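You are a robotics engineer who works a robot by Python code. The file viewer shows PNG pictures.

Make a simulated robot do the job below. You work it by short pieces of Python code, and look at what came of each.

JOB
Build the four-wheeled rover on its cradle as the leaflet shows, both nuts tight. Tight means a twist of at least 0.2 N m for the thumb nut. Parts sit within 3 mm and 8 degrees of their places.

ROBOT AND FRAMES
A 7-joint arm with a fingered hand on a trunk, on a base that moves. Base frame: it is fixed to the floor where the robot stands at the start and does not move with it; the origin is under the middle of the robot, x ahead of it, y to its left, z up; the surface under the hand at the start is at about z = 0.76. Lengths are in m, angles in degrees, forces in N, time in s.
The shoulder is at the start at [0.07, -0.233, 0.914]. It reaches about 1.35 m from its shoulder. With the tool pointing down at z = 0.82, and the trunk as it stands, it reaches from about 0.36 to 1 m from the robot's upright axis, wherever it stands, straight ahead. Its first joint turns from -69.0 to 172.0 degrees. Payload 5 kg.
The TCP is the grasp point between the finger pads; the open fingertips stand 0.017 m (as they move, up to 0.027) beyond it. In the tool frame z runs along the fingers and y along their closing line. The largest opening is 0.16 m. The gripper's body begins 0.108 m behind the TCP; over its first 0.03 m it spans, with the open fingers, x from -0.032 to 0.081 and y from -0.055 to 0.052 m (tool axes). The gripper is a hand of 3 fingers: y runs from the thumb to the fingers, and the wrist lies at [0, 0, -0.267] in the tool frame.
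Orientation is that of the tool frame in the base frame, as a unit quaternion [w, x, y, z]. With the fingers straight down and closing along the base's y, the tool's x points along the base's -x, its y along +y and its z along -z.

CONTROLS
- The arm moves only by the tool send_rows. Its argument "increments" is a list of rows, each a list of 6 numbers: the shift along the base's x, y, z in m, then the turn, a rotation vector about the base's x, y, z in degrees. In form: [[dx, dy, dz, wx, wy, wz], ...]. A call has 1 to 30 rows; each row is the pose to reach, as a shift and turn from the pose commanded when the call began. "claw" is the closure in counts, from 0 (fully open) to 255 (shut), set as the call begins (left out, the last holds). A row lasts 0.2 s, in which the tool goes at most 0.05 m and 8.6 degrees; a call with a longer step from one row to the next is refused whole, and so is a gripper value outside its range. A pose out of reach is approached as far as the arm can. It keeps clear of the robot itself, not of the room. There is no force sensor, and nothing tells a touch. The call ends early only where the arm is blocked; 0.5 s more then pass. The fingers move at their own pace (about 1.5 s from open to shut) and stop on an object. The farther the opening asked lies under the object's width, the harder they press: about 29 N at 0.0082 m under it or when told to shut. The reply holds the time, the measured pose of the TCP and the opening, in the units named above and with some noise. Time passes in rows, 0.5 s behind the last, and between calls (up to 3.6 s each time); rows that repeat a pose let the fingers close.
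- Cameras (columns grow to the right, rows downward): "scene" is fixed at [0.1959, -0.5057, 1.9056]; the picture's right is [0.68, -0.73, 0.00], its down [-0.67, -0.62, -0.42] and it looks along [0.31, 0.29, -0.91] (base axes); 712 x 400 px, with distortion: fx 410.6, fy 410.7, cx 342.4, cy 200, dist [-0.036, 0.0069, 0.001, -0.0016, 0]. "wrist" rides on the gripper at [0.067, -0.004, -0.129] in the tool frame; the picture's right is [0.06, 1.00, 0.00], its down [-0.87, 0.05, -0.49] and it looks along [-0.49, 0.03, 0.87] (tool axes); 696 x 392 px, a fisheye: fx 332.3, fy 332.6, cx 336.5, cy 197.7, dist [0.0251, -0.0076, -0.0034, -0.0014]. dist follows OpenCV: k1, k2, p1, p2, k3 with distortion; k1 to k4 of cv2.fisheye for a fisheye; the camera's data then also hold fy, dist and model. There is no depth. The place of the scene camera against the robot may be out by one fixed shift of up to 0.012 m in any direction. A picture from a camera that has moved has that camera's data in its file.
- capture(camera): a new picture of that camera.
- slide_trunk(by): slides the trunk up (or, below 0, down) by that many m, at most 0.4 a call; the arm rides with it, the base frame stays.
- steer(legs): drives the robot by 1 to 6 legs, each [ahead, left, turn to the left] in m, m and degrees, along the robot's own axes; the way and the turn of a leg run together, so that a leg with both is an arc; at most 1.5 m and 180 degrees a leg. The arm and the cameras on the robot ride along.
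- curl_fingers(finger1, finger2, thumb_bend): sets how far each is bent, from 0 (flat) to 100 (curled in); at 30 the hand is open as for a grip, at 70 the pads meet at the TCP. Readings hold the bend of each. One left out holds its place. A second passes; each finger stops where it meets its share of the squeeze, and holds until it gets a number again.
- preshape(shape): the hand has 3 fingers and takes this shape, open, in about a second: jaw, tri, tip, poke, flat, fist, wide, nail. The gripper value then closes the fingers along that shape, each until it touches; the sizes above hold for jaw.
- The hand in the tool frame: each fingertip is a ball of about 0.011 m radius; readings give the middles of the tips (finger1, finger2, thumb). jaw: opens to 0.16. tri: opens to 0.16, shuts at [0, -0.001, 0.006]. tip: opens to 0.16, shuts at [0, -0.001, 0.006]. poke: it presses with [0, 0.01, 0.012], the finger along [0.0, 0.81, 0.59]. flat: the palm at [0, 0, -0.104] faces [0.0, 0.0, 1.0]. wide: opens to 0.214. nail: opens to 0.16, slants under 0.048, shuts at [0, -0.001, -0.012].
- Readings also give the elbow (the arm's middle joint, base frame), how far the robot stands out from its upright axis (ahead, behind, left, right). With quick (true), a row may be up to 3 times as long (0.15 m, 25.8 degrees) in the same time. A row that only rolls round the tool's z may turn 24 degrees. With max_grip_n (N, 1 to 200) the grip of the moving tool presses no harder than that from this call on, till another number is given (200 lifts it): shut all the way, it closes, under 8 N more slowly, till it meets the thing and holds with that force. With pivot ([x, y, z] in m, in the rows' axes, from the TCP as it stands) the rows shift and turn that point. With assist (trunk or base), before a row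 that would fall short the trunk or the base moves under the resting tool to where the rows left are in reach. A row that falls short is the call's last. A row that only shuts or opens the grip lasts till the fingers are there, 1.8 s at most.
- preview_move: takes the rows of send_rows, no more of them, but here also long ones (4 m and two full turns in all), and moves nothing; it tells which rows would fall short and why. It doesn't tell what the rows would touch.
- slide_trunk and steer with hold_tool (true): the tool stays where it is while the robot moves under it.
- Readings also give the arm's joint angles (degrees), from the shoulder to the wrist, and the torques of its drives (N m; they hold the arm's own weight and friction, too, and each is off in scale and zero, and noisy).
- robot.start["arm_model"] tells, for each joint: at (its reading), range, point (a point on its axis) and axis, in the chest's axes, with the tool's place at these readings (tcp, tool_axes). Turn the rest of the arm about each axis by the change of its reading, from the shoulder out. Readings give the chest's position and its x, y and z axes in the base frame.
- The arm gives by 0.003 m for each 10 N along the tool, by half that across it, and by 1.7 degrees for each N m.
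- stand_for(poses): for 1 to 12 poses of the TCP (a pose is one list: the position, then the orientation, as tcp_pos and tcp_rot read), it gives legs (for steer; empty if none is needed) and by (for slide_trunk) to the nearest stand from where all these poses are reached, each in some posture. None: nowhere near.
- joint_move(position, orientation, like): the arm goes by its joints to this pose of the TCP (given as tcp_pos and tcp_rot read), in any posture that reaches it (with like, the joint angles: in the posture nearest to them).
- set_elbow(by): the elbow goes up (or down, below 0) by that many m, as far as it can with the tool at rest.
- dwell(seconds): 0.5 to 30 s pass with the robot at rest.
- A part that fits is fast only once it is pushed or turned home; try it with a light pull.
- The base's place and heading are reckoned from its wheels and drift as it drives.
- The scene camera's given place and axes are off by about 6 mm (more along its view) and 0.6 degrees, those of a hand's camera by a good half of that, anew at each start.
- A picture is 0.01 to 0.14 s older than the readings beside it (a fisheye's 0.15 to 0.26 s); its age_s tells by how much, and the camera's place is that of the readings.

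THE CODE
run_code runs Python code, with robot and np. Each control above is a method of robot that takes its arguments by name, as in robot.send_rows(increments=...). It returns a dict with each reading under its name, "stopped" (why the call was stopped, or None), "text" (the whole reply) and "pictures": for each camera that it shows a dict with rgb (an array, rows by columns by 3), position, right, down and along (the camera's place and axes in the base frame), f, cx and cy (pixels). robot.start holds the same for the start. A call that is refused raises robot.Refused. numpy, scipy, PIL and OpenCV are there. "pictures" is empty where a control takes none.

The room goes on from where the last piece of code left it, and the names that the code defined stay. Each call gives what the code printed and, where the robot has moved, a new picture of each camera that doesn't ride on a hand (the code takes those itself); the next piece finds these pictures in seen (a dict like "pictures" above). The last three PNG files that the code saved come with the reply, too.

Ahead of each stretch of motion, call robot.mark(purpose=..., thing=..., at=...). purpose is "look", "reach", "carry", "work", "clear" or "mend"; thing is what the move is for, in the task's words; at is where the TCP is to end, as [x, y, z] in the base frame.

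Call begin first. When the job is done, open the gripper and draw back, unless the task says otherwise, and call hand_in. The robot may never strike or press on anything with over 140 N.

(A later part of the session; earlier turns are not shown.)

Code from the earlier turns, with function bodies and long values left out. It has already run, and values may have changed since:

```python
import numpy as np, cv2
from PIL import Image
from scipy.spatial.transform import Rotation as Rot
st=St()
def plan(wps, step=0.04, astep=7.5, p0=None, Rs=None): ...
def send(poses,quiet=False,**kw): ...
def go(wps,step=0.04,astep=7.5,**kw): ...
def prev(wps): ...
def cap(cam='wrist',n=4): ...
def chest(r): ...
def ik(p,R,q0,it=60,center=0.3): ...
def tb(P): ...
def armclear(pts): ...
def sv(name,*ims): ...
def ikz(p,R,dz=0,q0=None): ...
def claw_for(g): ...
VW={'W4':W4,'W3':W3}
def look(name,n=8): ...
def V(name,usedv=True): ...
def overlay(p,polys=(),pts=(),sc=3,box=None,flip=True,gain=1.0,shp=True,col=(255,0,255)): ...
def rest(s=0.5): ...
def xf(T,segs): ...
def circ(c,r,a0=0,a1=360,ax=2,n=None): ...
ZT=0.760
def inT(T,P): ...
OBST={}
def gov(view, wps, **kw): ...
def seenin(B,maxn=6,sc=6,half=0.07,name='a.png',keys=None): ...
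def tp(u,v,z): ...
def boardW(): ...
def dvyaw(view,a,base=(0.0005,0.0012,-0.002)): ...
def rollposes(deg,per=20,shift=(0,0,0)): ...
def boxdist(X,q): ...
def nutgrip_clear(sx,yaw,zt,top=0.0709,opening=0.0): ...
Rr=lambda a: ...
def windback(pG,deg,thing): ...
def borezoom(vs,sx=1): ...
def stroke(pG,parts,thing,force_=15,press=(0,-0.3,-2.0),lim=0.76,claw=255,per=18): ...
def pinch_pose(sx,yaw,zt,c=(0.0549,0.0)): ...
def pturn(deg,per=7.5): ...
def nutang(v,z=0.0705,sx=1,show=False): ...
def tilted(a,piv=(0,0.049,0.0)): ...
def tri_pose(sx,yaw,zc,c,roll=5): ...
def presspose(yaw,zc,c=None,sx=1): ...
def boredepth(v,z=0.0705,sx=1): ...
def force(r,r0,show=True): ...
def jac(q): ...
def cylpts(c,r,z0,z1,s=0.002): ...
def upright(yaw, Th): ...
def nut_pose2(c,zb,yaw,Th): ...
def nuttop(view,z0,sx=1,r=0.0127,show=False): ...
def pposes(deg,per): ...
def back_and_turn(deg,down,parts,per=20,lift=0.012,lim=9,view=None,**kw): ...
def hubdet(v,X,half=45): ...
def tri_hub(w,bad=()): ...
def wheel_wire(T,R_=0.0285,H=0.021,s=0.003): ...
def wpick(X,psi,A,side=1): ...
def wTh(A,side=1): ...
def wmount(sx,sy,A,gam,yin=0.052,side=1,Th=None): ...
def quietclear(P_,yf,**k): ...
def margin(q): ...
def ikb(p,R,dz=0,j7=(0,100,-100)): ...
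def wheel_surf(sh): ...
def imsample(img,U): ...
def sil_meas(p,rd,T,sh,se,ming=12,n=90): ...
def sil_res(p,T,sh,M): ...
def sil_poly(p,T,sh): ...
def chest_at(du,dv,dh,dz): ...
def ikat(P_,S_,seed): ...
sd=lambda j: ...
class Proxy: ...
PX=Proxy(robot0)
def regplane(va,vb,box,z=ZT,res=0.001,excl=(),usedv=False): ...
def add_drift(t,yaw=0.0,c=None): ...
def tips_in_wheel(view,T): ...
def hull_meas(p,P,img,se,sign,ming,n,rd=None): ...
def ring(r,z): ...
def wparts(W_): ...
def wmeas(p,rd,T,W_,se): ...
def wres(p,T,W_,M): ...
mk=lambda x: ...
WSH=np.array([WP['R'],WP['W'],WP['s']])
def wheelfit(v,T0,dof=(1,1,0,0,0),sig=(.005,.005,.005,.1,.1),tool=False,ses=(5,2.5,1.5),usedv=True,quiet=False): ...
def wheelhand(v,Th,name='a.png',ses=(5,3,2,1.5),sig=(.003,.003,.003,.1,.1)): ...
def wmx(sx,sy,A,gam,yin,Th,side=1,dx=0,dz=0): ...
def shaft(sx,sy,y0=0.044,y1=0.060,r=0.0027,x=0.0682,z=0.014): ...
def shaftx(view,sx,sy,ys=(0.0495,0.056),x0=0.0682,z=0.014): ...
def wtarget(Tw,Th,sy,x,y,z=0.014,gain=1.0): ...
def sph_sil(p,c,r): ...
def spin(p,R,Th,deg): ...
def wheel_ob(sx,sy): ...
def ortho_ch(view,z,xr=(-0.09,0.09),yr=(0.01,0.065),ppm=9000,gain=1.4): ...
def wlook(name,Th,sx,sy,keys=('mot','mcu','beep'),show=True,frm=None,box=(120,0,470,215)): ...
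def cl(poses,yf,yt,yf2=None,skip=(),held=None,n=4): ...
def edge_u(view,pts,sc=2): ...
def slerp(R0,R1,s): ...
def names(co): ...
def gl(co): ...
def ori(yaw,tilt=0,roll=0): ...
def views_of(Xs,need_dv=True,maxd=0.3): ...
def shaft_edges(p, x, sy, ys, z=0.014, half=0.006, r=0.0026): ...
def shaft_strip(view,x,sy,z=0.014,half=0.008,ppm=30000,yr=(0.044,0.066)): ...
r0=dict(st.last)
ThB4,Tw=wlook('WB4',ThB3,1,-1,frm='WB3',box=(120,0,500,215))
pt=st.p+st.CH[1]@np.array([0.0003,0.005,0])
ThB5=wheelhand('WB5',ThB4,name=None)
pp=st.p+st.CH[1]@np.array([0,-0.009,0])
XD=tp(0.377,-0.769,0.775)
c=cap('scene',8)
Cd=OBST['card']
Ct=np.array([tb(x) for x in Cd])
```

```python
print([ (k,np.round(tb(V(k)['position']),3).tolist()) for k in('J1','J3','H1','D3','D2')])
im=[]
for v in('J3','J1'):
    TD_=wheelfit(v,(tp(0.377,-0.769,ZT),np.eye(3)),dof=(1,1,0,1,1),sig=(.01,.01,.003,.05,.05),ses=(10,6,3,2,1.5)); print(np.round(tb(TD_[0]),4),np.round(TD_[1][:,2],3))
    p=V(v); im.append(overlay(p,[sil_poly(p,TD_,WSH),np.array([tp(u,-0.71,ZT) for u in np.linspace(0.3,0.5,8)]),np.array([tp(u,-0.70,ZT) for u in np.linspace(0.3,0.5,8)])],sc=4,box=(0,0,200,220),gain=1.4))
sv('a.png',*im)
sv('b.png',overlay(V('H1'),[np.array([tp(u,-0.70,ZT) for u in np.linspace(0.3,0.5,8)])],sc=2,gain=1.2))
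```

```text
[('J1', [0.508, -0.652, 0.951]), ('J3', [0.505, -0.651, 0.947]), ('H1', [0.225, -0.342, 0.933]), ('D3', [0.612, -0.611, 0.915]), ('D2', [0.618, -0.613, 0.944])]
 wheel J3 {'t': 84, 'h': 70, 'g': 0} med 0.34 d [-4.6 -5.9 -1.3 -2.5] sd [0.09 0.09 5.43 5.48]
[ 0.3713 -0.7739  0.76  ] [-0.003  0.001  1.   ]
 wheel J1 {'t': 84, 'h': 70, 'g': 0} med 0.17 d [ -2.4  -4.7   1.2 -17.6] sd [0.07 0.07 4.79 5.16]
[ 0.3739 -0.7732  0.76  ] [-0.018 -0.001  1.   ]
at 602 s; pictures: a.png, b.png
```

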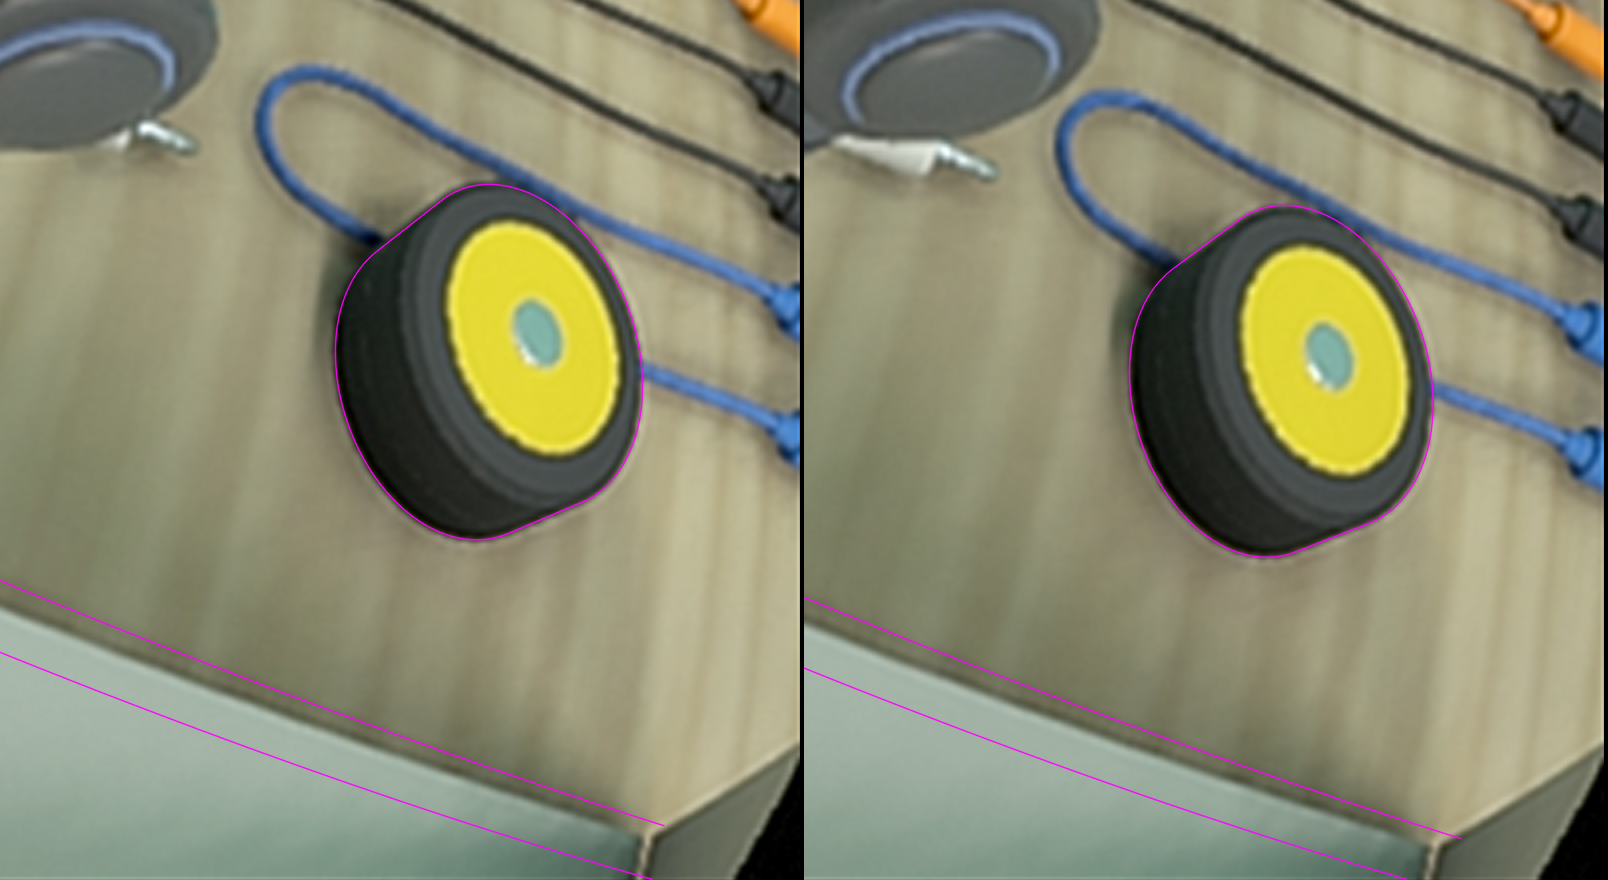

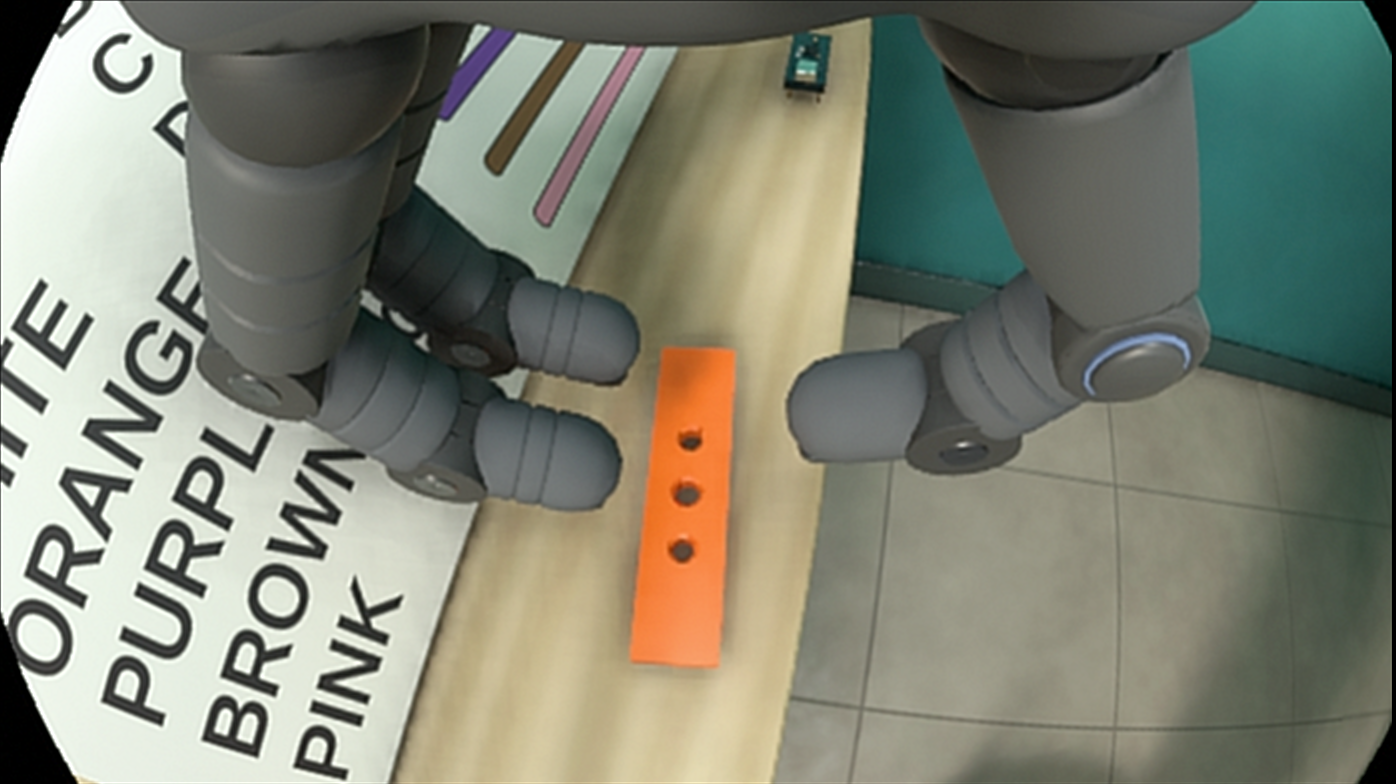

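```python
Ct[:,1]=np.maximum(Ct[:,1],-0.7065); OBST['card']=np.array([tp(*x) for x in Ct])
XD=tp(0.3725,-0.7735,ZT); HG=0.014
OBST['nano']=np.array([tp(0.245+a,-0.607+b,z) for a in(-.01,0,.01) for b in np.linspace(-.022,.022,9) for z in(.765,.775)])
for A in (52,58):
  for psi in (-10,0,12,25,40,55):
    pk,Rk=wpick(XD,psi,A); o=[ikz(pk,Rk,dz,[20,60,-60,60,0,-20,0]) for dz in (0,-0.12)]
    print(A,psi,o,cl((pk,Rk),0.0446,0.0456,skip=('table',),n=2))
for A in (52,58):
  Th=wTh(A)
  for gam in (0,10,20,30):
    pm,Rm=wmx(-1,-1,A,gam,0.068,Th); ph_,_=wmx(-1,-1,A,gam,0.050,Th)
    print(A,gam,ikz(pm,Rm,0,[40,65,-90,90,0,0,110]),cl((pm,Rm),.039,.034,.024,n=2),cl((ph_,Rm),.039,.034,.024,n=3))
```

```text
52 -10 [([8, 70, -54, 58, 10, 0, 16], True, 0.109), ([6, 82, -54, 73, 9, -6, 23], True, 0.109)] [('card', -12.6, 'f1prox'), ('nano', 72.8, 'cam')]
52 0 [([10, 69, -56, 52, 11, 12, 11], True, 0.119), ([7, 82, -55, 68, 11, 6, 17], True, 0.119)] [('card', -12.0, 'f1prox'), ('nano', 94.6, 'cam')]
52 12 [([14, 66, -58, 42, 9, 28, 4], True, 0.131), ([9, 80, -57, 61, 10, 21, 10], True, 0.131)] [('card', -8.3, 'f1mid'), ('nano', 100.5, 'f1prox')]
52 25 [([22, 61, -61, 25, 2, 49, -9], True, 0.144), ([15, 77, -58, 50, 5, 38, -1], True, 0.144)] [('card', 0.8, 'f1mid'), ('nano', 100.6, 'f1prox')]
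52 40 [([29, 63, -71, 25, 0, 61, -17], False, 0.15), ([30, 70, -70, 32, -6, 60, -18], True, 0.159)] [('card', 7.5, 'f2mid'), ('nano', 108.5, 'f1prox')]
52 55 [([34, 64, -82, 25, 0, 71, -24], False, 0.154), ([40, 68, -88, 25, 0, 75, -20], False, 0.16)] [('card', 13.4, 'f2mid'), ('nano', 118.8, 'f1mid')]
58 -10 [([6, 68, -54, 56, 19, 0, 16], True, 0.111), ([3, 81, -55, 72, 18, -7, 22], True, 0.111)] [('card', -12.6, 'f2prox'), ('nano', 66.8, 'cam')]
58 0 [([8, 67, -55, 49, 20, 13, 12], True, 0.121), ([4, 80, -56, 67, 20, 5, 18], True, 0.121)] [('card', -13.1, 'f1prox'), ('nano', 90.0, 'cam')]
58 12 [([11, 64, -56, 38, 18, 31, 6], True, 0.134), ([6, 78, -57, 59, 20, 22, 13], True, 0.134)] [('card', -8.2, 'f1mid'), ('nano', 96.4, 'f1prox')]
58 25 [([23, 55, -54, 14, 0, 57, -15], True, 0.148), ([12, 74, -57, 47, 16, 41, 4], True, 0.148)] [('card', 1.4, 'f1mid'), ('nano', 98.0, 'f1prox')]
58 40 [([26, 62, -63, 25, 0, 64, -20], False, 0.151), ([27, 67, -65, 26, 1, 66, -14], True, 0.164)] [('card', 9.0, 'f2mid'), ('nano', 107.5, 'f1prox')]
58 55 [([32, 64, -77, 25, 0, 75, -26], False, 0.153), ([37, 68, -80, 26, 0, 77, -21], False, 0.16)] [('card', 16.5, 'f2mid'), ('nano', 119.0, 'f1mid')]
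52 0 ([38, 70, -78, 93, -44, 19, 117], True, 0.086) [('green', 2.4, 'f2tip'), ('cradle', 19.9, 'f1tip')] [('walls', 4.2, 'f1tip'), ('green', 6.7, 'f2tip'), ('motNR', 7.7, 'f1tip')]
52 10 ([34, 73, -77, 97, -32, 16, 113], True, 0.11) [('green', 5.9, 'f2tip'), ('cradle', 22.9, 'f1tip')] [('walls', 7.7, 'f1tip'), ('motNR', 8.2, 'f1tip'), ('green', 9.4, 'f2tip')]
52 20 ([30, 75, -78, 99, -20, 14, 108], True, 0.13) [('green', 9.9, 'f2tip'), ('walls', 26.0, 'thtip')] [('motNR', 10.2, 'f1tip'), ('barN', 10.6, 'f1tip'), ('walls', 12.0, 'thtip')]
52 30 ([26, 76, -79, 100, -7, 13, 102], True, 0.146) [('green', 14.2, 'f2tip'), ('walls', 24.9, 'thtip')] [('barN', 9.4, 'f1tip'), ('walls', 10.0, 'thtip'), ('motNR', 10.6, 'f1tip')]
58 0 ([40, 70, -78, 96, -46, 12, 119], True, 0.093) [('green', 4.7, 'f2tip'), ('cradle', 19.9, 'f1tip')] [('walls', 4.2, 'f1tip'), ('green', 7.5, 'f2tip'), ('motNR', 7.7, 'f1tip')]
58 10 ([35, 73, -77, 100, -34, 8, 114], True, 0.119) [('green', 8.1, 'f2tip'), ('cradle', 23.0, 'f1tip')] [('walls', 7.7, 'f1tip'), ('motNR', 8.2, 'f1tip'), ('green', 10.5, 'f2tip')]
58 20 ([31, 76, -78, 103, -20, 6, 109], True, 0.14) [('green', 12.0, 'f2tip'), ('walls', 26.1, 'thtip')] [('motNR', 10.2, 'f1tip'), ('barN', 10.7, 'f1tip'), ('walls', 12.0, 'thtip')]
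58 30 ([26, 77, -79, 104, -7, 4, 102], True, 0.158) [('green', 16.0, 'f2tip'), ('walls', 24.9, 'thtip')] [('barN', 9.5, 'f1tip'), ('walls', 10.1, 'thtip'), ('motNR', 10.6, 'f1tip')]
at 602 s; pictures: none, as the robot has not moved
```

```python
print(st.last['trunk travel left (down, up)'],st.last['chest position'],st.last['joint angles'])
for dz in (-0.1,-0.15,-0.2,-0.25):
    o=[]
    for psi in (38,44):
        pk,Rk=wpick(XD,psi,56); c_,C_=chest(st.last); q,ok,pts=ik(C_.T@(pk-(c_+[0,0,dz])),C_.T@Rk,[25,70,-65,40,0,55,-15],it=200); o.append((np.round(q).astype(int).tolist(),bool(ok),round(float(armclear(c_+[0,0,dz]+pts@C_.T)),3)))
    pm,Rm=wmx(-1,-1,56,18,0.066,wTh(56))
    print(dz,o,ikz(pm,Rm,dz,[31,80,-78,110,-20,0,109]))
for psi in (38,41,44):
    pk,Rk=wpick(XD,psi,56); print(psi,cl((pk,Rk),0.0436,0.0446,skip=('table',),n=1), np.round(tb(pk+Rk@np.array([0,0,-.267])),3))
```

```text
[-0.93, 0.01] [-0.3177, 0.1521, 1.5411] [49.2, 67.4, -110.7, 98.2, 23.2, -6.9, 98.2]
-0.1 [([26, 66, -65, 27, -1, 62, -15], True, 0.16), ([36, 57, -76, 5, 0, 79, -17], False, 0.164)] ([30, 82, -70, 111, -29, 8, 114], True, 0.133)
-0.15 [([23, 73, -61, 38, -1, 58, -13], True, 0.16), ([32, 70, -71, 28, -2, 68, -17], True, 0.166)] ([33, 85, -69, 115, -31, 8, 117], True, 0.133)
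-0.2 [([20, 79, -59, 46, 0, 55, -10], True, 0.16), ([31, 76, -69, 38, -6, 64, -17], True, 0.166)] ([37, 88, -68, 118, -34, 9, 120], True, 0.133)
-0.25 [([19, 84, -57, 52, 1, 54, -7], True, 0.16), ([31, 81, -66, 45, -9, 62, -18], True, 0.166)] ([41, 90, -67, 121, -37, 10, 123], True, 0.133)
38 [('card', 8.6, 'f2mid')] [ 0.175 -0.875  0.932]
41 [('card', 9.6, 'f2mid')] [ 0.181 -0.885  0.932]
44 [('card', 10.5, 'f2mid')] [ 0.187 -0.895  0.932]
at 602 s; pictures: none, as the robot has not moved
```

```python
pR=st.p+st.CH[1]@np.array([0,0.0008,0]); zt=st.R[:,2]; dirR=-(zt-st.CH[1][:,1]*(zt@st.CH[1][:,1])); dirR/=np.linalg.norm(dirR)
for g in (0.058,0.062,0.066): print(g,cl((pR,st.R),g/2+0.0105,g/2+0.0118,n=5))
pk,Rk=wpick(XD,39,56); fw=Rk[:,2]*[1,1,0]; fw/=np.linalg.norm(fw)
Rs=st.R.copy()
w1=[(pR+0.012*dirR+st.CH[1]@np.array([0,-0.004,0.003]),Rs,0.012),(pR+0.05*dirR+st.CH[1]@np.array([0,-0.012,0.02]),Rs),(tp(0.28,-0.25,0.895),slerp(Rs,Rk,0.12))]
P_=plan(w1,0.04,8); print(cl(P_,0.0415,0.043,n=5)); prev(w1)
print(np.degrees(Rot.from_matrix(Rk@Rs.T).magnitude()))
```

```text
0.058 [('wRR', -0.1, 'f1tip'), ('cradle', 2.3, 'thmid'), ('walls', 9.5, 'thtip'), ('table', 10.9, 'thtip'), ('green', 13.7, 'thprox')]
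0.062 [('cradle', 1.7, 'thmid'), ('wRR', 1.8, 'f1tip'), ('table', 9.5, 'thtip'), ('walls', 9.7, 'thmid'), ('green', 12.9, 'thprox')]
0.066 [('cradle', 1.1, 'thmid'), ('wRR', 3.7, 'f1tip'), ('table', 8.1, 'thtip'), ('walls', 9.8, 'thmid'), ('green', 12.1, 'thprox')]
[('wRR', 3.6, 'f1tip'), ('cradle', 3.7, 'thmid'), ('walls', 8.2, 'thtip'), ('green', 11.2, 'thprox'), ('table', 14.6, 'thtip')]
every row is in reach
fingertips at the last pose, as now bent (base frame): [[0.346, -0.173, 0.925], [0.352, -0.201, 0.908], [0.31, -0.196, 0.865]]
107.49922522790432
at 602 s; pictures: scene
```

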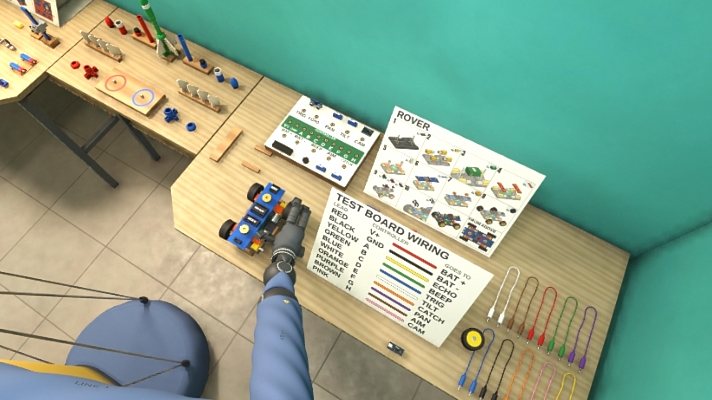

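```python
pR=st.p.copy()
w1=[(pR+0.003*dirR+st.CH[1]@np.array([0,-0.011,0.001]),Rs,0.012),(pR+0.05*dirR+st.CH[1]@np.array([0,-0.016,0.018]),Rs),(tp(0.28,-0.25,0.895),slerp(Rs,Rk,0.1))]
P_=plan(w1,0.04,8); print(cl(P_,0.0425,0.044,n=5))
pv=pk-0.055*fw+[0,0,0.045]; print(tb(pv))
w2=[(tp(0.262,-0.45,0.89),slerp(Rs,Rk,0.45)),(tp(0.265,-0.68,0.875),slerp(Rs,Rk,0.85)),(tp(0.29,-0.785,0.85),Rk),(pv,Rk,0.02)]
P2=plan(w2,0.048,8.4,p0=w1[-1][0],Rs=w1[-1][1]); print(cl(P2,0.0436,0.0446,n=4),len(P2))
q=[45,80,-90,110,0,0,100]; c_,C_=chest(st.last); c_=c_+[0,0,-0.17]
for p_,R_ in P2[::2]+[(pk,Rk)]:
    q,ok,pts=ik(C_.T@(p_-c_),C_.T@R_,q,it=100); print(np.round(q),ok,round(float(armclear(c_+pts@C_.T)),3))
```

```text
[('wRR', 5.5, 'f1tip'), ('green', 9.4, 'thprox'), ('cradle', 10.7, 'thtip'), ('table', 11.5, 'thtip'), ('walls', 17.5, 'thtip')]
[ 0.3241939  -0.80083897  0.82812662]
[('table', 46.6, 'thtip'), ('card', 50.1, 'f2tip'), ('nano', 65.9, 'thtip'), ('green', 83.4, 'thtip')] 17
[ 34. 100. -86. 123.  13.  -0.  80.] True 0.233
[ 27. 102. -82. 116.  17.   8.  67.] True 0.24
[ 22. 104. -80. 109.  21.  17.  55.] True 0.247
[ 17. 103. -78.  99.  24.  24.  44.] True 0.245
[ 14. 101. -76.  89.  28.  31.  34.] True 0.244
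[ 11.  98. -74.  77.  32.  39.  25.] True 0.246
[ 10.  91. -70.  61.  32.  48.  18.] True 0.245
[ 13.  85. -66.  50.  25.  56.   9.] True 0.243
[ 18.  81. -66.  44.  17.  59.   3.] True 0.227
[ 26.  75. -69.  40.   8.  58.  -5.] True 0.161
at 602 s; pictures: none, as the robot has not moved
```

```python
PX.mark(purpose='clear',thing='wheel on the right rear shaft',at=w1[-1][0].tolist())
send([(pR,st.R.copy())]*2,claw=claw_for(0.064),quiet=True)
go(w1)
PX.mark(purpose='reach',thing='fourth wheel',at=pv.tolist())
r=PX.slide_trunk(by=-0.17,hold_tool=True); print(r['stopped'],r['chest position'],r['joint angles'],r['tcp_pos'],st.p)
```

```text
t 605.5 tcp [0.3257, -0.1898, 0.8937] err mm [ 2.1  0.5 -1.3] deg [ 0.1  0.4 -0.2] gap 0.0634 stopped None
None [-0.3218, 0.152, 1.3692] [57.8, 98.2, -105.2, 126.3, 7.5, -5.2, 85.5] [0.3254, -0.1899, 0.895] [ 0.32355864 -0.19028874  0.895     ]
at 609 s; pictures: scene
```

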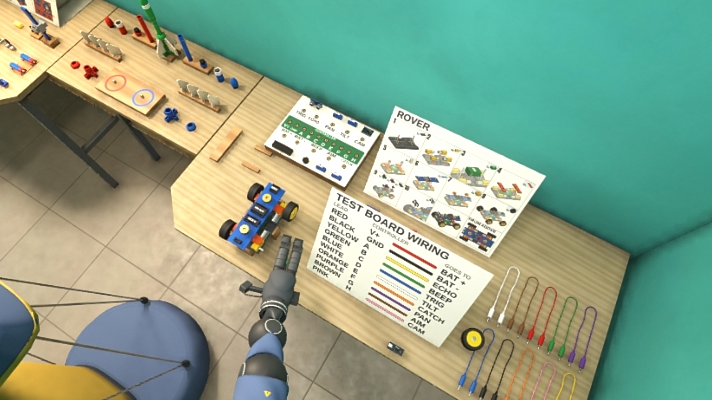

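```python
st.last=r
rr=prev(w2+[(pk,Rk)])
if 'every row is in reach' in rr:
    go(w2,step=0.048,astep=8.4,claw=claw_for(0.068)); rest(); look('WD1'); print(st.last['joint angles'],st.last['chest position'])
    TD_=wheelfit('WD1',(XD.copy(),np.eye(3)),dof=(1,1,1,0,0),sig=(.008,.008,.002,.1,.1),ses=(14,8,5,2.5,1.5)); print(tb(TD_[0]))
    p=V('WD1'); sv('a.png',overlay(p,[sil_poly(p,TD_,WSH),np.array([tp(0.305,-0.7065,ZT),tp(0.46,-0.7065,1.029)]),np.array([tp(0.305,-0.7065,ZT),tp(0.505,-0.7065,ZT)])],sc=2,gain=1.4))
```

```text
every row is in reach
fingertips at the last pose, as now bent (base frame): [[0.495, -0.655, 0.773], [0.511, -0.65, 0.798], [0.548, -0.725, 0.772]]
t 612.5 tcp [0.476, -0.7266, 0.8237] err mm [ 1.2 -4.8 -4.4] deg [0.  0.3 0.1] gap 0.0669 stopped None
[37.2, 76.5, -101.6, 32.8, 50.6, 55.5, 32.8] [-0.3185, 0.1502, 1.3719]
 wheel WD1 {'t': 73, 'h': 70, 'g': 26} med 0.08 d [-0.2  0.6 -0.7] sd [0.24 0.2  0.12]
[ 0.3724443  -0.77284536  0.75930346]
at 613 s; pictures: scene, a.png
```

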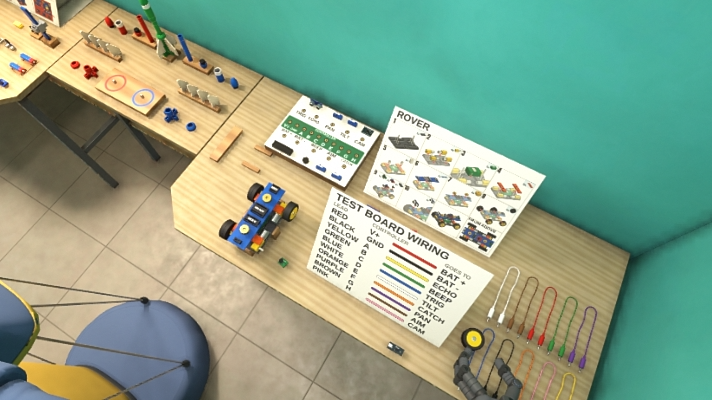

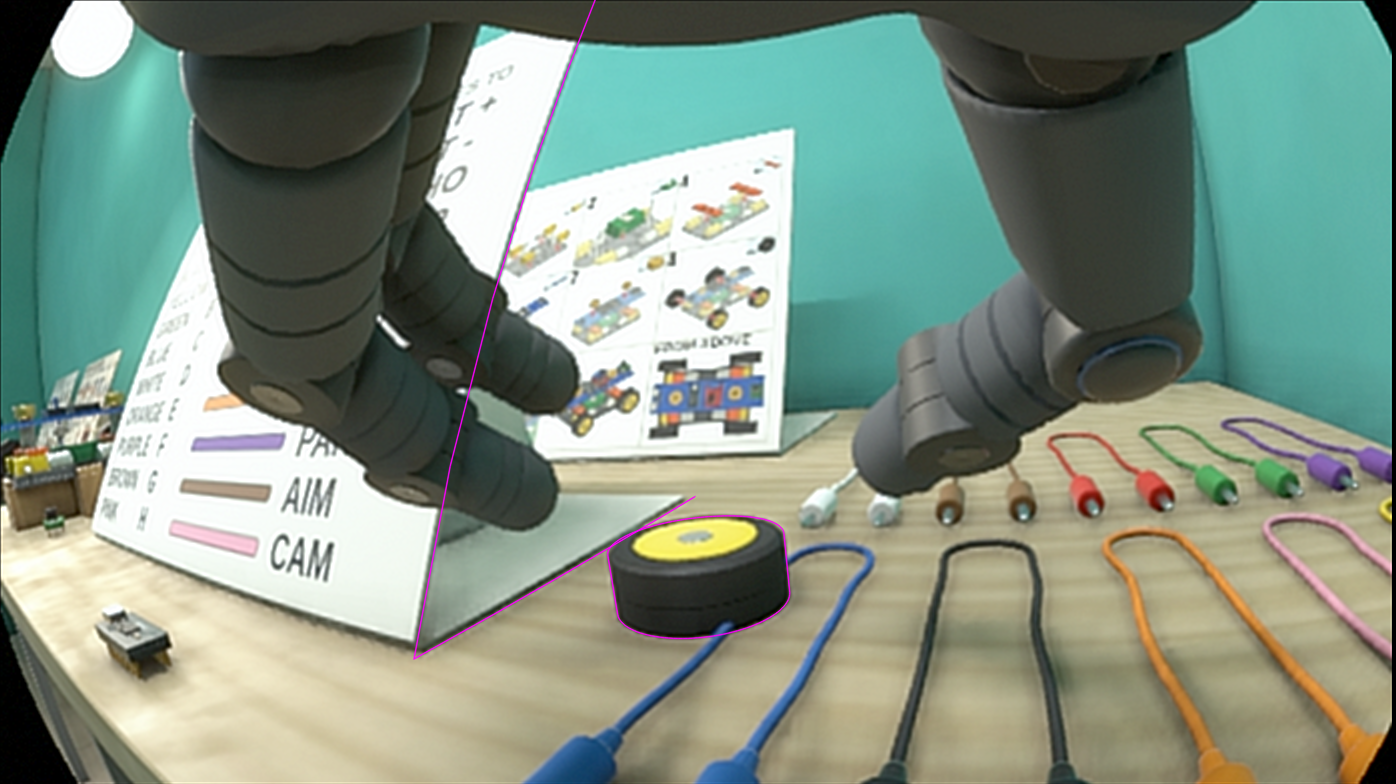

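```python
pk,Rk=wpick(TD_[0],39,52); pk=pk+[0,0,0.7*(TD_[0][2]-ZT)]
pn=pk-0.008*fw+[0,0,0.014]
print(cl(plan([(pn,Rk),(pk,Rk)],0.01,3),0.0436,0.0446,n=3), np.round(tb(pk+Rk@np.array([.081,-.004,-.108])),3))
PX.mark(purpose='reach',thing='fourth wheel',at=pk.tolist())
gov('WD1',[(pn,Rk,0.016)]); rest(); look('WD2')
TD2=wheelfit('WD2',TD_,dof=(1,1,1,0,0),sig=(.005,.005,.002,.1,.1)); tips_in_wheel('WD2',TD2); print(tb(TD2[0]))
p=V('WD2'); sv('a.png',overlay(p,[sil_poly(p,TD2,WSH),np.array([tp(0.305,-0.7065,ZT),tp(0.46,-0.7065,1.029)])],sc=2,gain=1.4))
```

```text
[('table', 1.2, 'thtip'), ('card', 7.4, 'f2mid'), ('nano', 107.4, 'f1prox')] [ 0.249 -0.826  0.786]
t 615.0 tcp [0.5118, -0.6872, 0.8011] err mm [ 2.3  1.  -0.6] deg [ 0.2 -0.1  0.1] gap 0.0669 stopped None
 wheel WD2 {'t': 74, 'h': 70, 'g': 28} med 0.13 d [-1.2 -0.3  2.6] sd [0.14 0.11 0.07]
  tips (fwd,side,up) mm [array([-2.3, 46.5, 30. ]), array([15.5, 40.7, 54. ]), array([ -4.8, -43.4,  29.2])]
[ 0.37122677 -0.77286053  0.7619065 ]
at 615 s; pictures: scene, a.png
```

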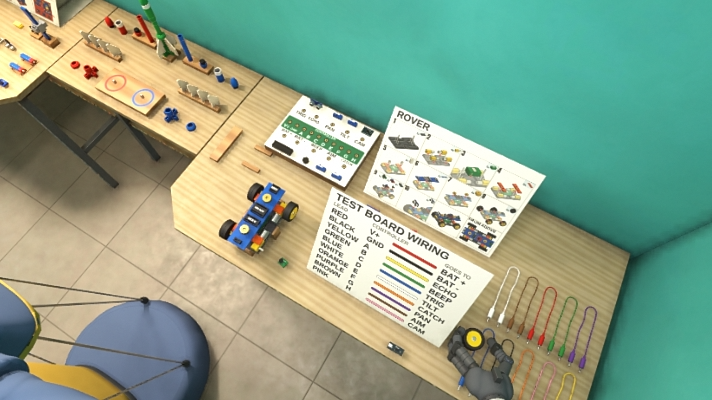

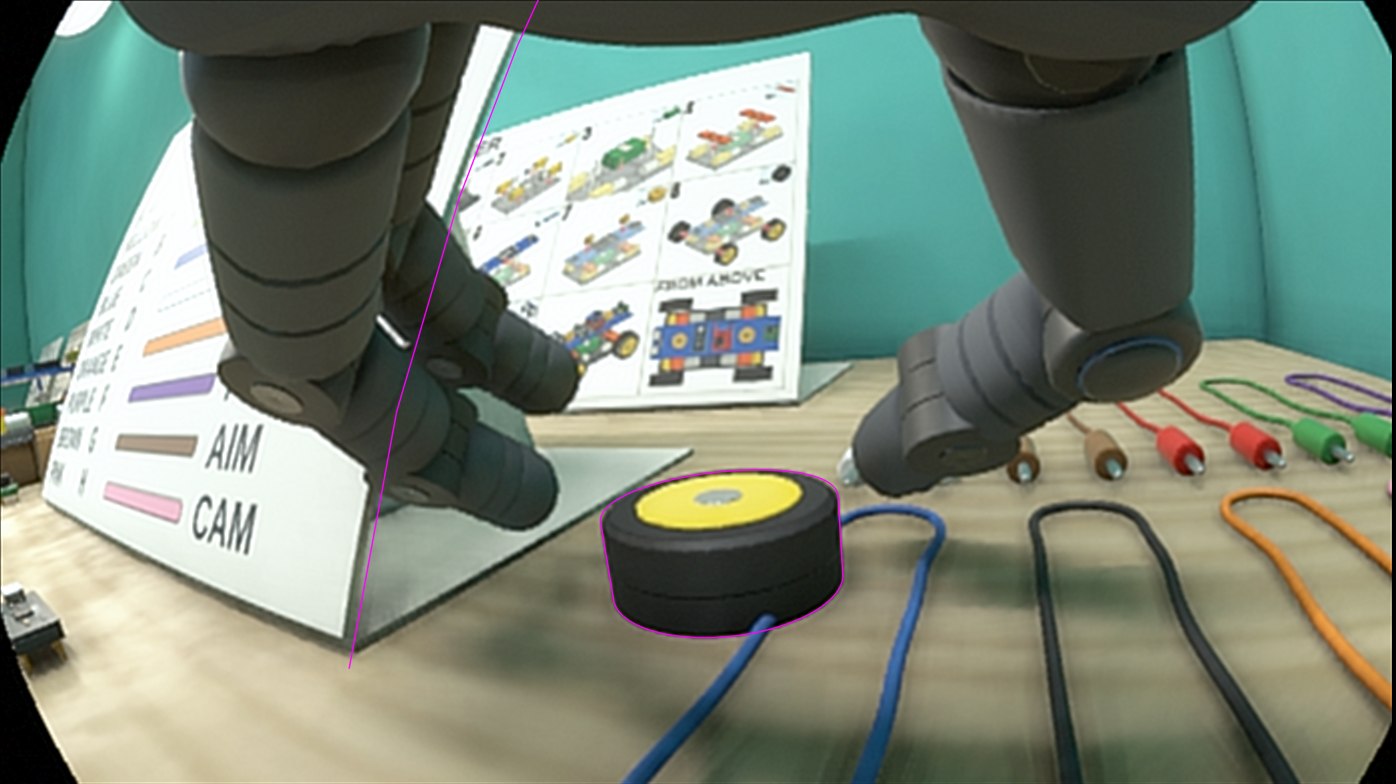

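```python
pk,Rk=wpick(TD2[0],39,52); pk=pk+[0,0,(TD2[0][2]-ZT)]
gov('WD2',[(pk+[0,0,0.008],Rk,0.01),(pk,Rk,0.004)]); rest(); look('WD3')
TD3=wheelfit('WD3',TD2,dof=(1,1,1,0,0),sig=(.005,.005,.002,.1,.1)); tips_in_wheel('WD3',TD3)
p=V('WD3'); sv('a.png',overlay(p,[sil_poly(p,TD3,WSH)],sc=3,box=(160,60,620,280),gain=1.4))
```

```text
t 616.4 tcp [0.5167, -0.6883, 0.7848] err mm [ 2.8 -0.5 -0.6] deg [0.1 0.2 0.1] gap 0.0669 stopped None
 wheel WD3 {'t': 75, 'h': 70, 'g': 31} med 0.18 d [ 0.6 -1.4 -1.5] sd [0.14 0.11 0.06]
  tips (fwd,side,up) mm [array([-0.2, 43.9, 14.7]), array([17.8, 38. , 38.6]), array([ -2.7, -46. ,  13.7])]
at 617 s; pictures: scene, a.png
```

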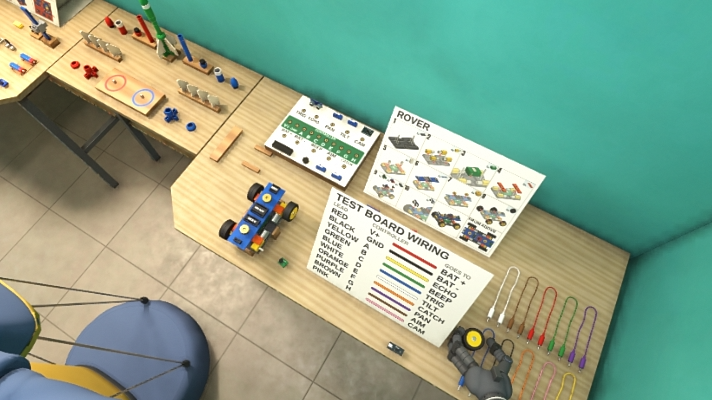

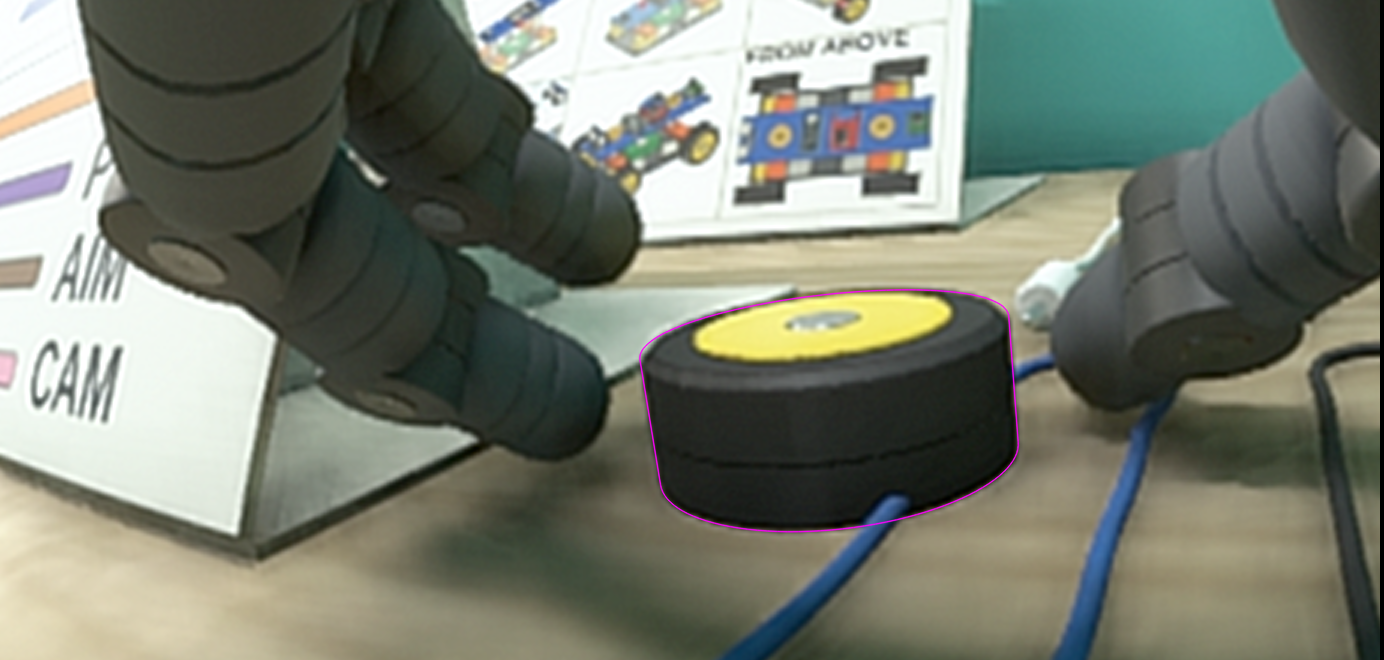

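```python
pc=st.p+0.0012*fw+[0,0,-0.0004]
send([(pc,st.R.copy())]*3,claw=claw_for(0.042),max_grip_n=26); print(st.last['fingertips'])
look('WD4'); ThD=wheelhand('WD4',wTh(52),name='a.png')
print([np.round(ThD[1].T@(np.array(X)-ThD[0])*1000,1) for X in VW['WD4']['rd']['fingertips']])
heldW=inT(ThD,wheel_surf(WSH)[::5]); Rs=st.R.copy()
pm,Rm=wmx(-1,-1,53,22,0.067,ThD,dx=0.0006,dz=0.0008)
wps=[(st.p+[0,0,0.02]-0.006*fw,Rs,0.012),(tp(0.30,-0.785,0.85),Rs),(tp(0.255,-0.66,0.87),slerp(Rs,Rm,0.2)),(tp(0.245,-0.42,0.875),slerp(Rs,Rm,0.62)),(tp(0.255,-0.24,0.865),Rm),(pm+st.CH[1]@np.array([-0.004,-0.008,0.02]),Rm),(pm,Rm,0.01)]
P_=plan(wps,0.048,8.4); print(cl(P_[1:],0.040,0.033,0.022,held=heldW,n=6),len(P_),np.round(st.CH[1].T@Rm[:,2],2)); prev(wps)
print(cl(wmx(-1,-1,53,22,0.050,ThD),0.040,0.033,0.022,n=4))
```

```text
t 618.0 tcp [0.5181, -0.6872, 0.7842] err mm [ 3.2 -0.1 -0.8] deg [0.2 0.2 0.1] gap 0.0444 stopped None
[[0.0148, 0.0412, 0.0072], [-0.0154, 0.0169, 0.0013], [0.0004, -0.0315, 0.0027]]
 wheel WD4 {'t': 51, 'h': 68, 'g': 30} med 0.14 d [ -0.8   4.    1.1 -29.1   5.7] sd [0.25 0.09 0.07 2.28 2.04]
  centre in tool [10.5  3.7  6.3] A 52.3 skew 13.3
[array([ 2.6, 37.5, 13.5]), array([13.2,  7.1, 36. ]), array([ -0.9, -36.7,  14.1])]
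[('green', 8.3, 'held'), ('motNR', 16.4, 'held'), ('walls', 17.0, 'held'), ('card', 17.4, 'f1mid'), ('barN', 20.6, 'held'), ('table', 22.2, 'held')] 25 [ 0.31  0.61 -0.73]
every row is in reach
fingertips at the last pose, as now bent (base frame): [[0.344, -0.125, 0.826], [0.325, -0.152, 0.805], [0.276, -0.141, 0.801]]
[('motNR', 9.0, 'f1tip'), ('barN', 9.2, 'f1tip'), ('green', 11.5, 'f2tip'), ('walls', 12.1, 'f1tip')]
at 618 s; pictures: scene, a.png
```

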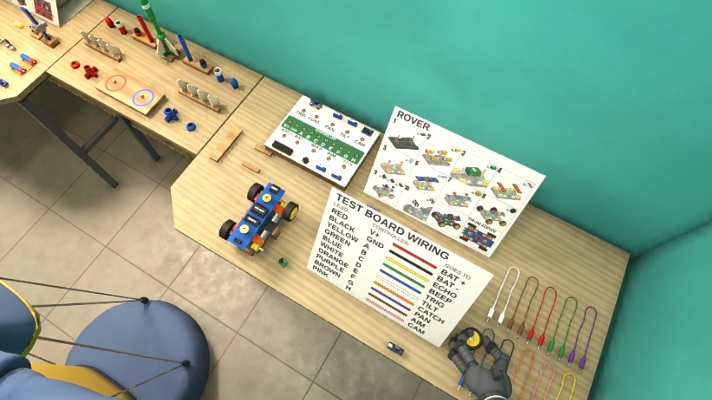

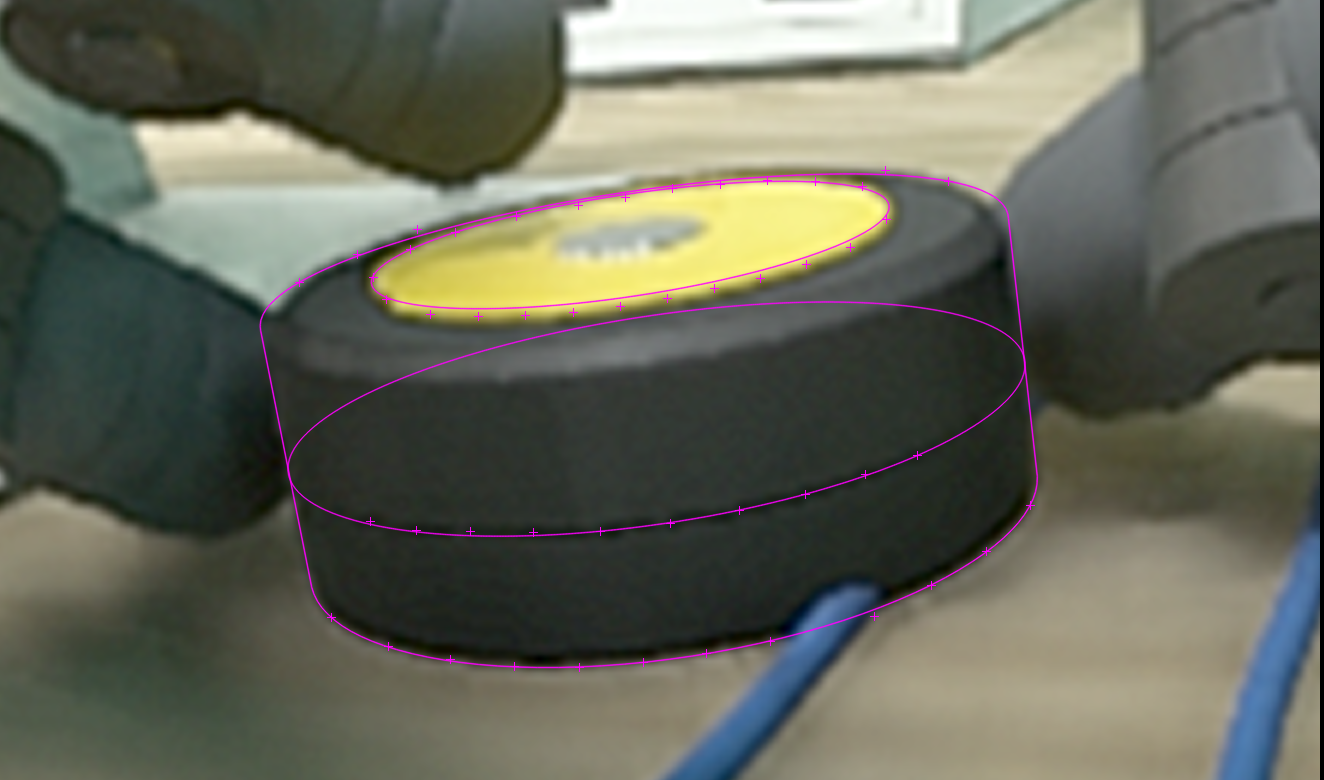

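```python
PX.mark(purpose='carry',thing='fourth wheel, to the right front shaft',at=pm.tolist())
go(wps[:2],step=0.048,astep=8.4); look('WD5',n=2); sv('a.png',overlay(V('WD5'),sc=1.6,gain=1.3))
```

```text
t 619.3 tcp [0.453, -0.7096, 0.8485] err mm [ 5.   1.4 -1.5] deg [ 0.1 -0.   0. ] gap 0.0445 stopped None
at 619 s; pictures: scene, a.png
```

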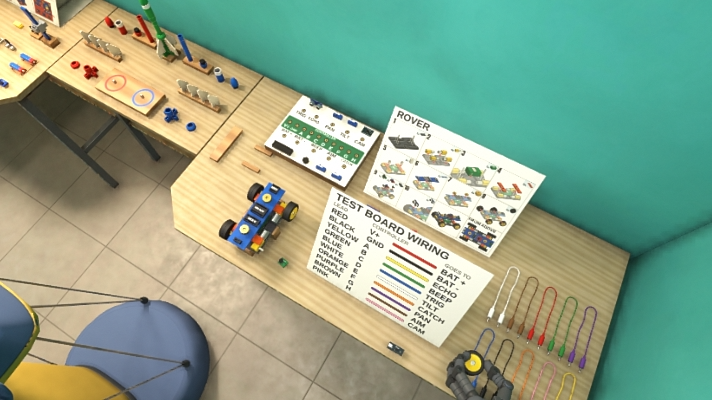

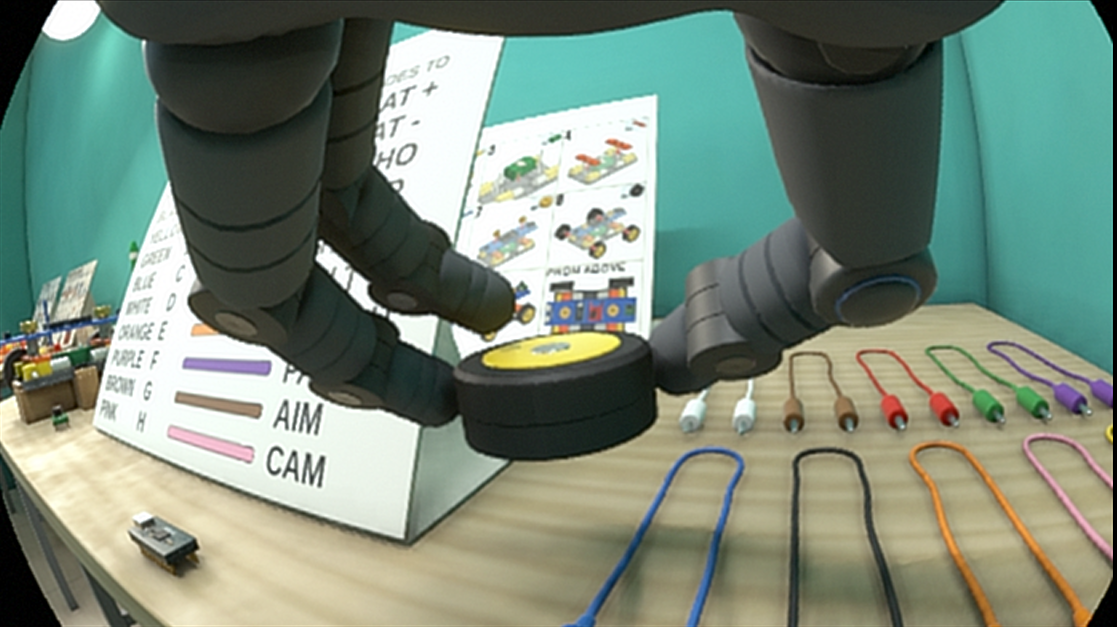

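```python
go(wps[2:],step=0.048,astep=8.4); rest(); print(st.last['joint angles'])
ThD1,Tw=wlook('WD6',ThD,-1,-1,show=False)
p=V('WD6'); sv('a.png',overlay(p,shaft(-1,-1,x=0.0676)+boardW()+[sil_poly(p,Tw,WSH)]+xf(Tw,[circ((0,0,0),0.0027)]),sc=2.4,gain=1.4))
sv('b.png',shaft_strip('WD6',-0.0676,-1,yr=(0.042,0.064)))
print([np.round(ThD1[1].T@(np.array(X)-ThD1[0])*1000,1) for X in VW['WD6']['rd']['fingertips']])
```

```text
t 624.7 tcp [0.3037, -0.1387, 0.8113] err mm [ 2.  -0.  -1.1] deg [0.1 0.1 0.4] gap 0.045 stopped None
[61.7, 87.4, -100.8, 115.4, -22.0, 12.2, 116.3]
 wheel WD6 {'t': 46, 'h': 67, 'g': 27} med 0.28 d [  1.7  -2.   -1.2   6.2 -12.7] sd [0.4  0.09 0.09 2.45 2.52]
  centre in tool [10.   1.8  8.3] A 51.6 skew 12.9
 regb WD6 n 179 / 251 med 0.17 dv [ 0.   0.4 -1.8] [-0.01  0.01 -0.01 -0.4 ]
  wheel inner centre [-67.9 -64.4   8.8] axis [-0.5  0.5]
[array([ 0.1, 36.4, 14.1]), array([15.5, 17.7, 35.5]), array([ -0.7, -36.6,  14.6])]
at 625 s; pictures: scene, a.png, b.png
```

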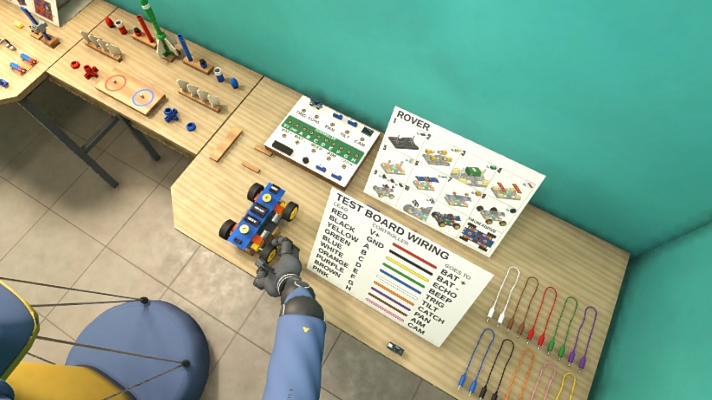

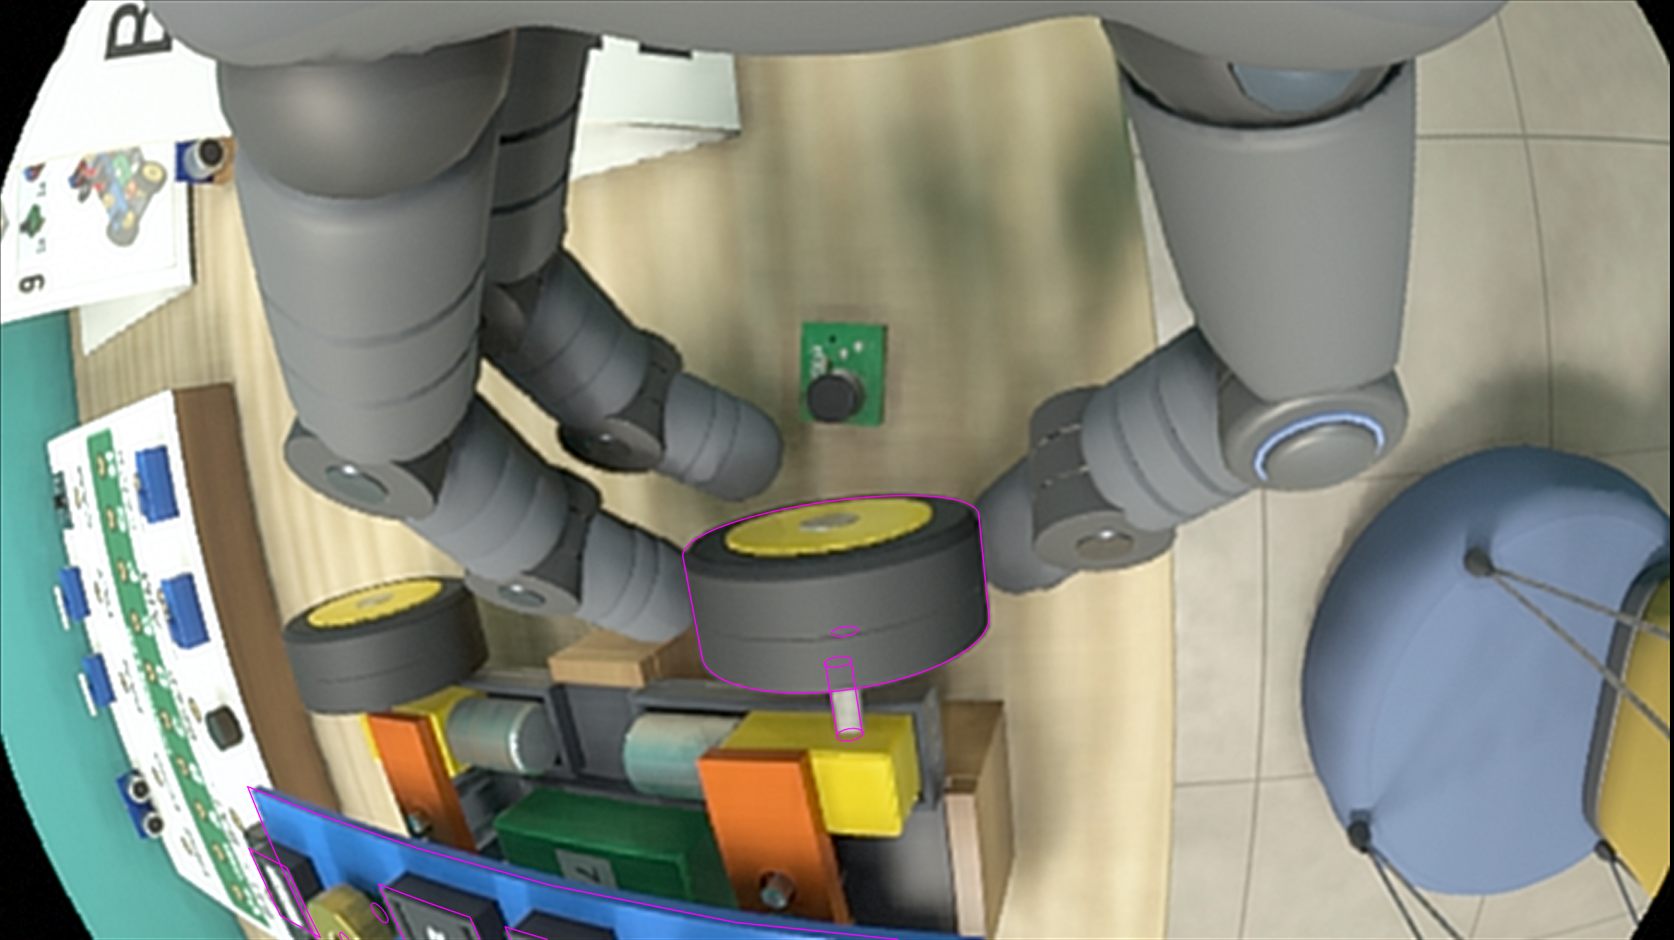

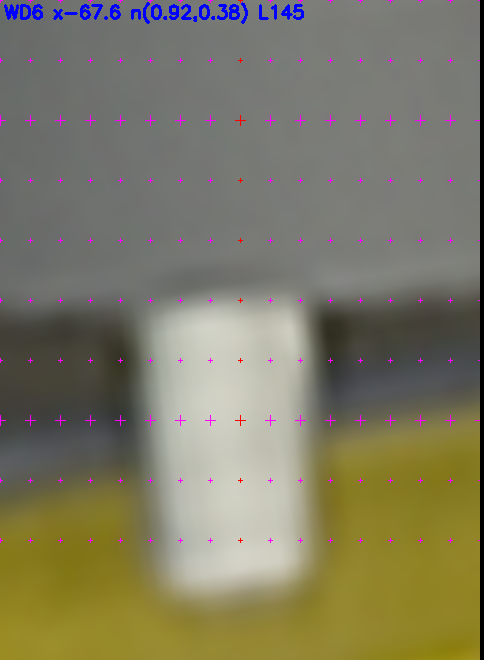

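```python
print(np.round(st.CH[1].T@(V('WD6')['position']-st.CH[0])*1000,1))
Image.fromarray(np.concatenate([ortho_ch(v,0.030,yr=(-0.055,-0.015)) for v in('WD6','M7','P0')],0)).save('a.png')
```

```text
[-123.  -117.1  148.3]
at 625 s; pictures: a.png
```

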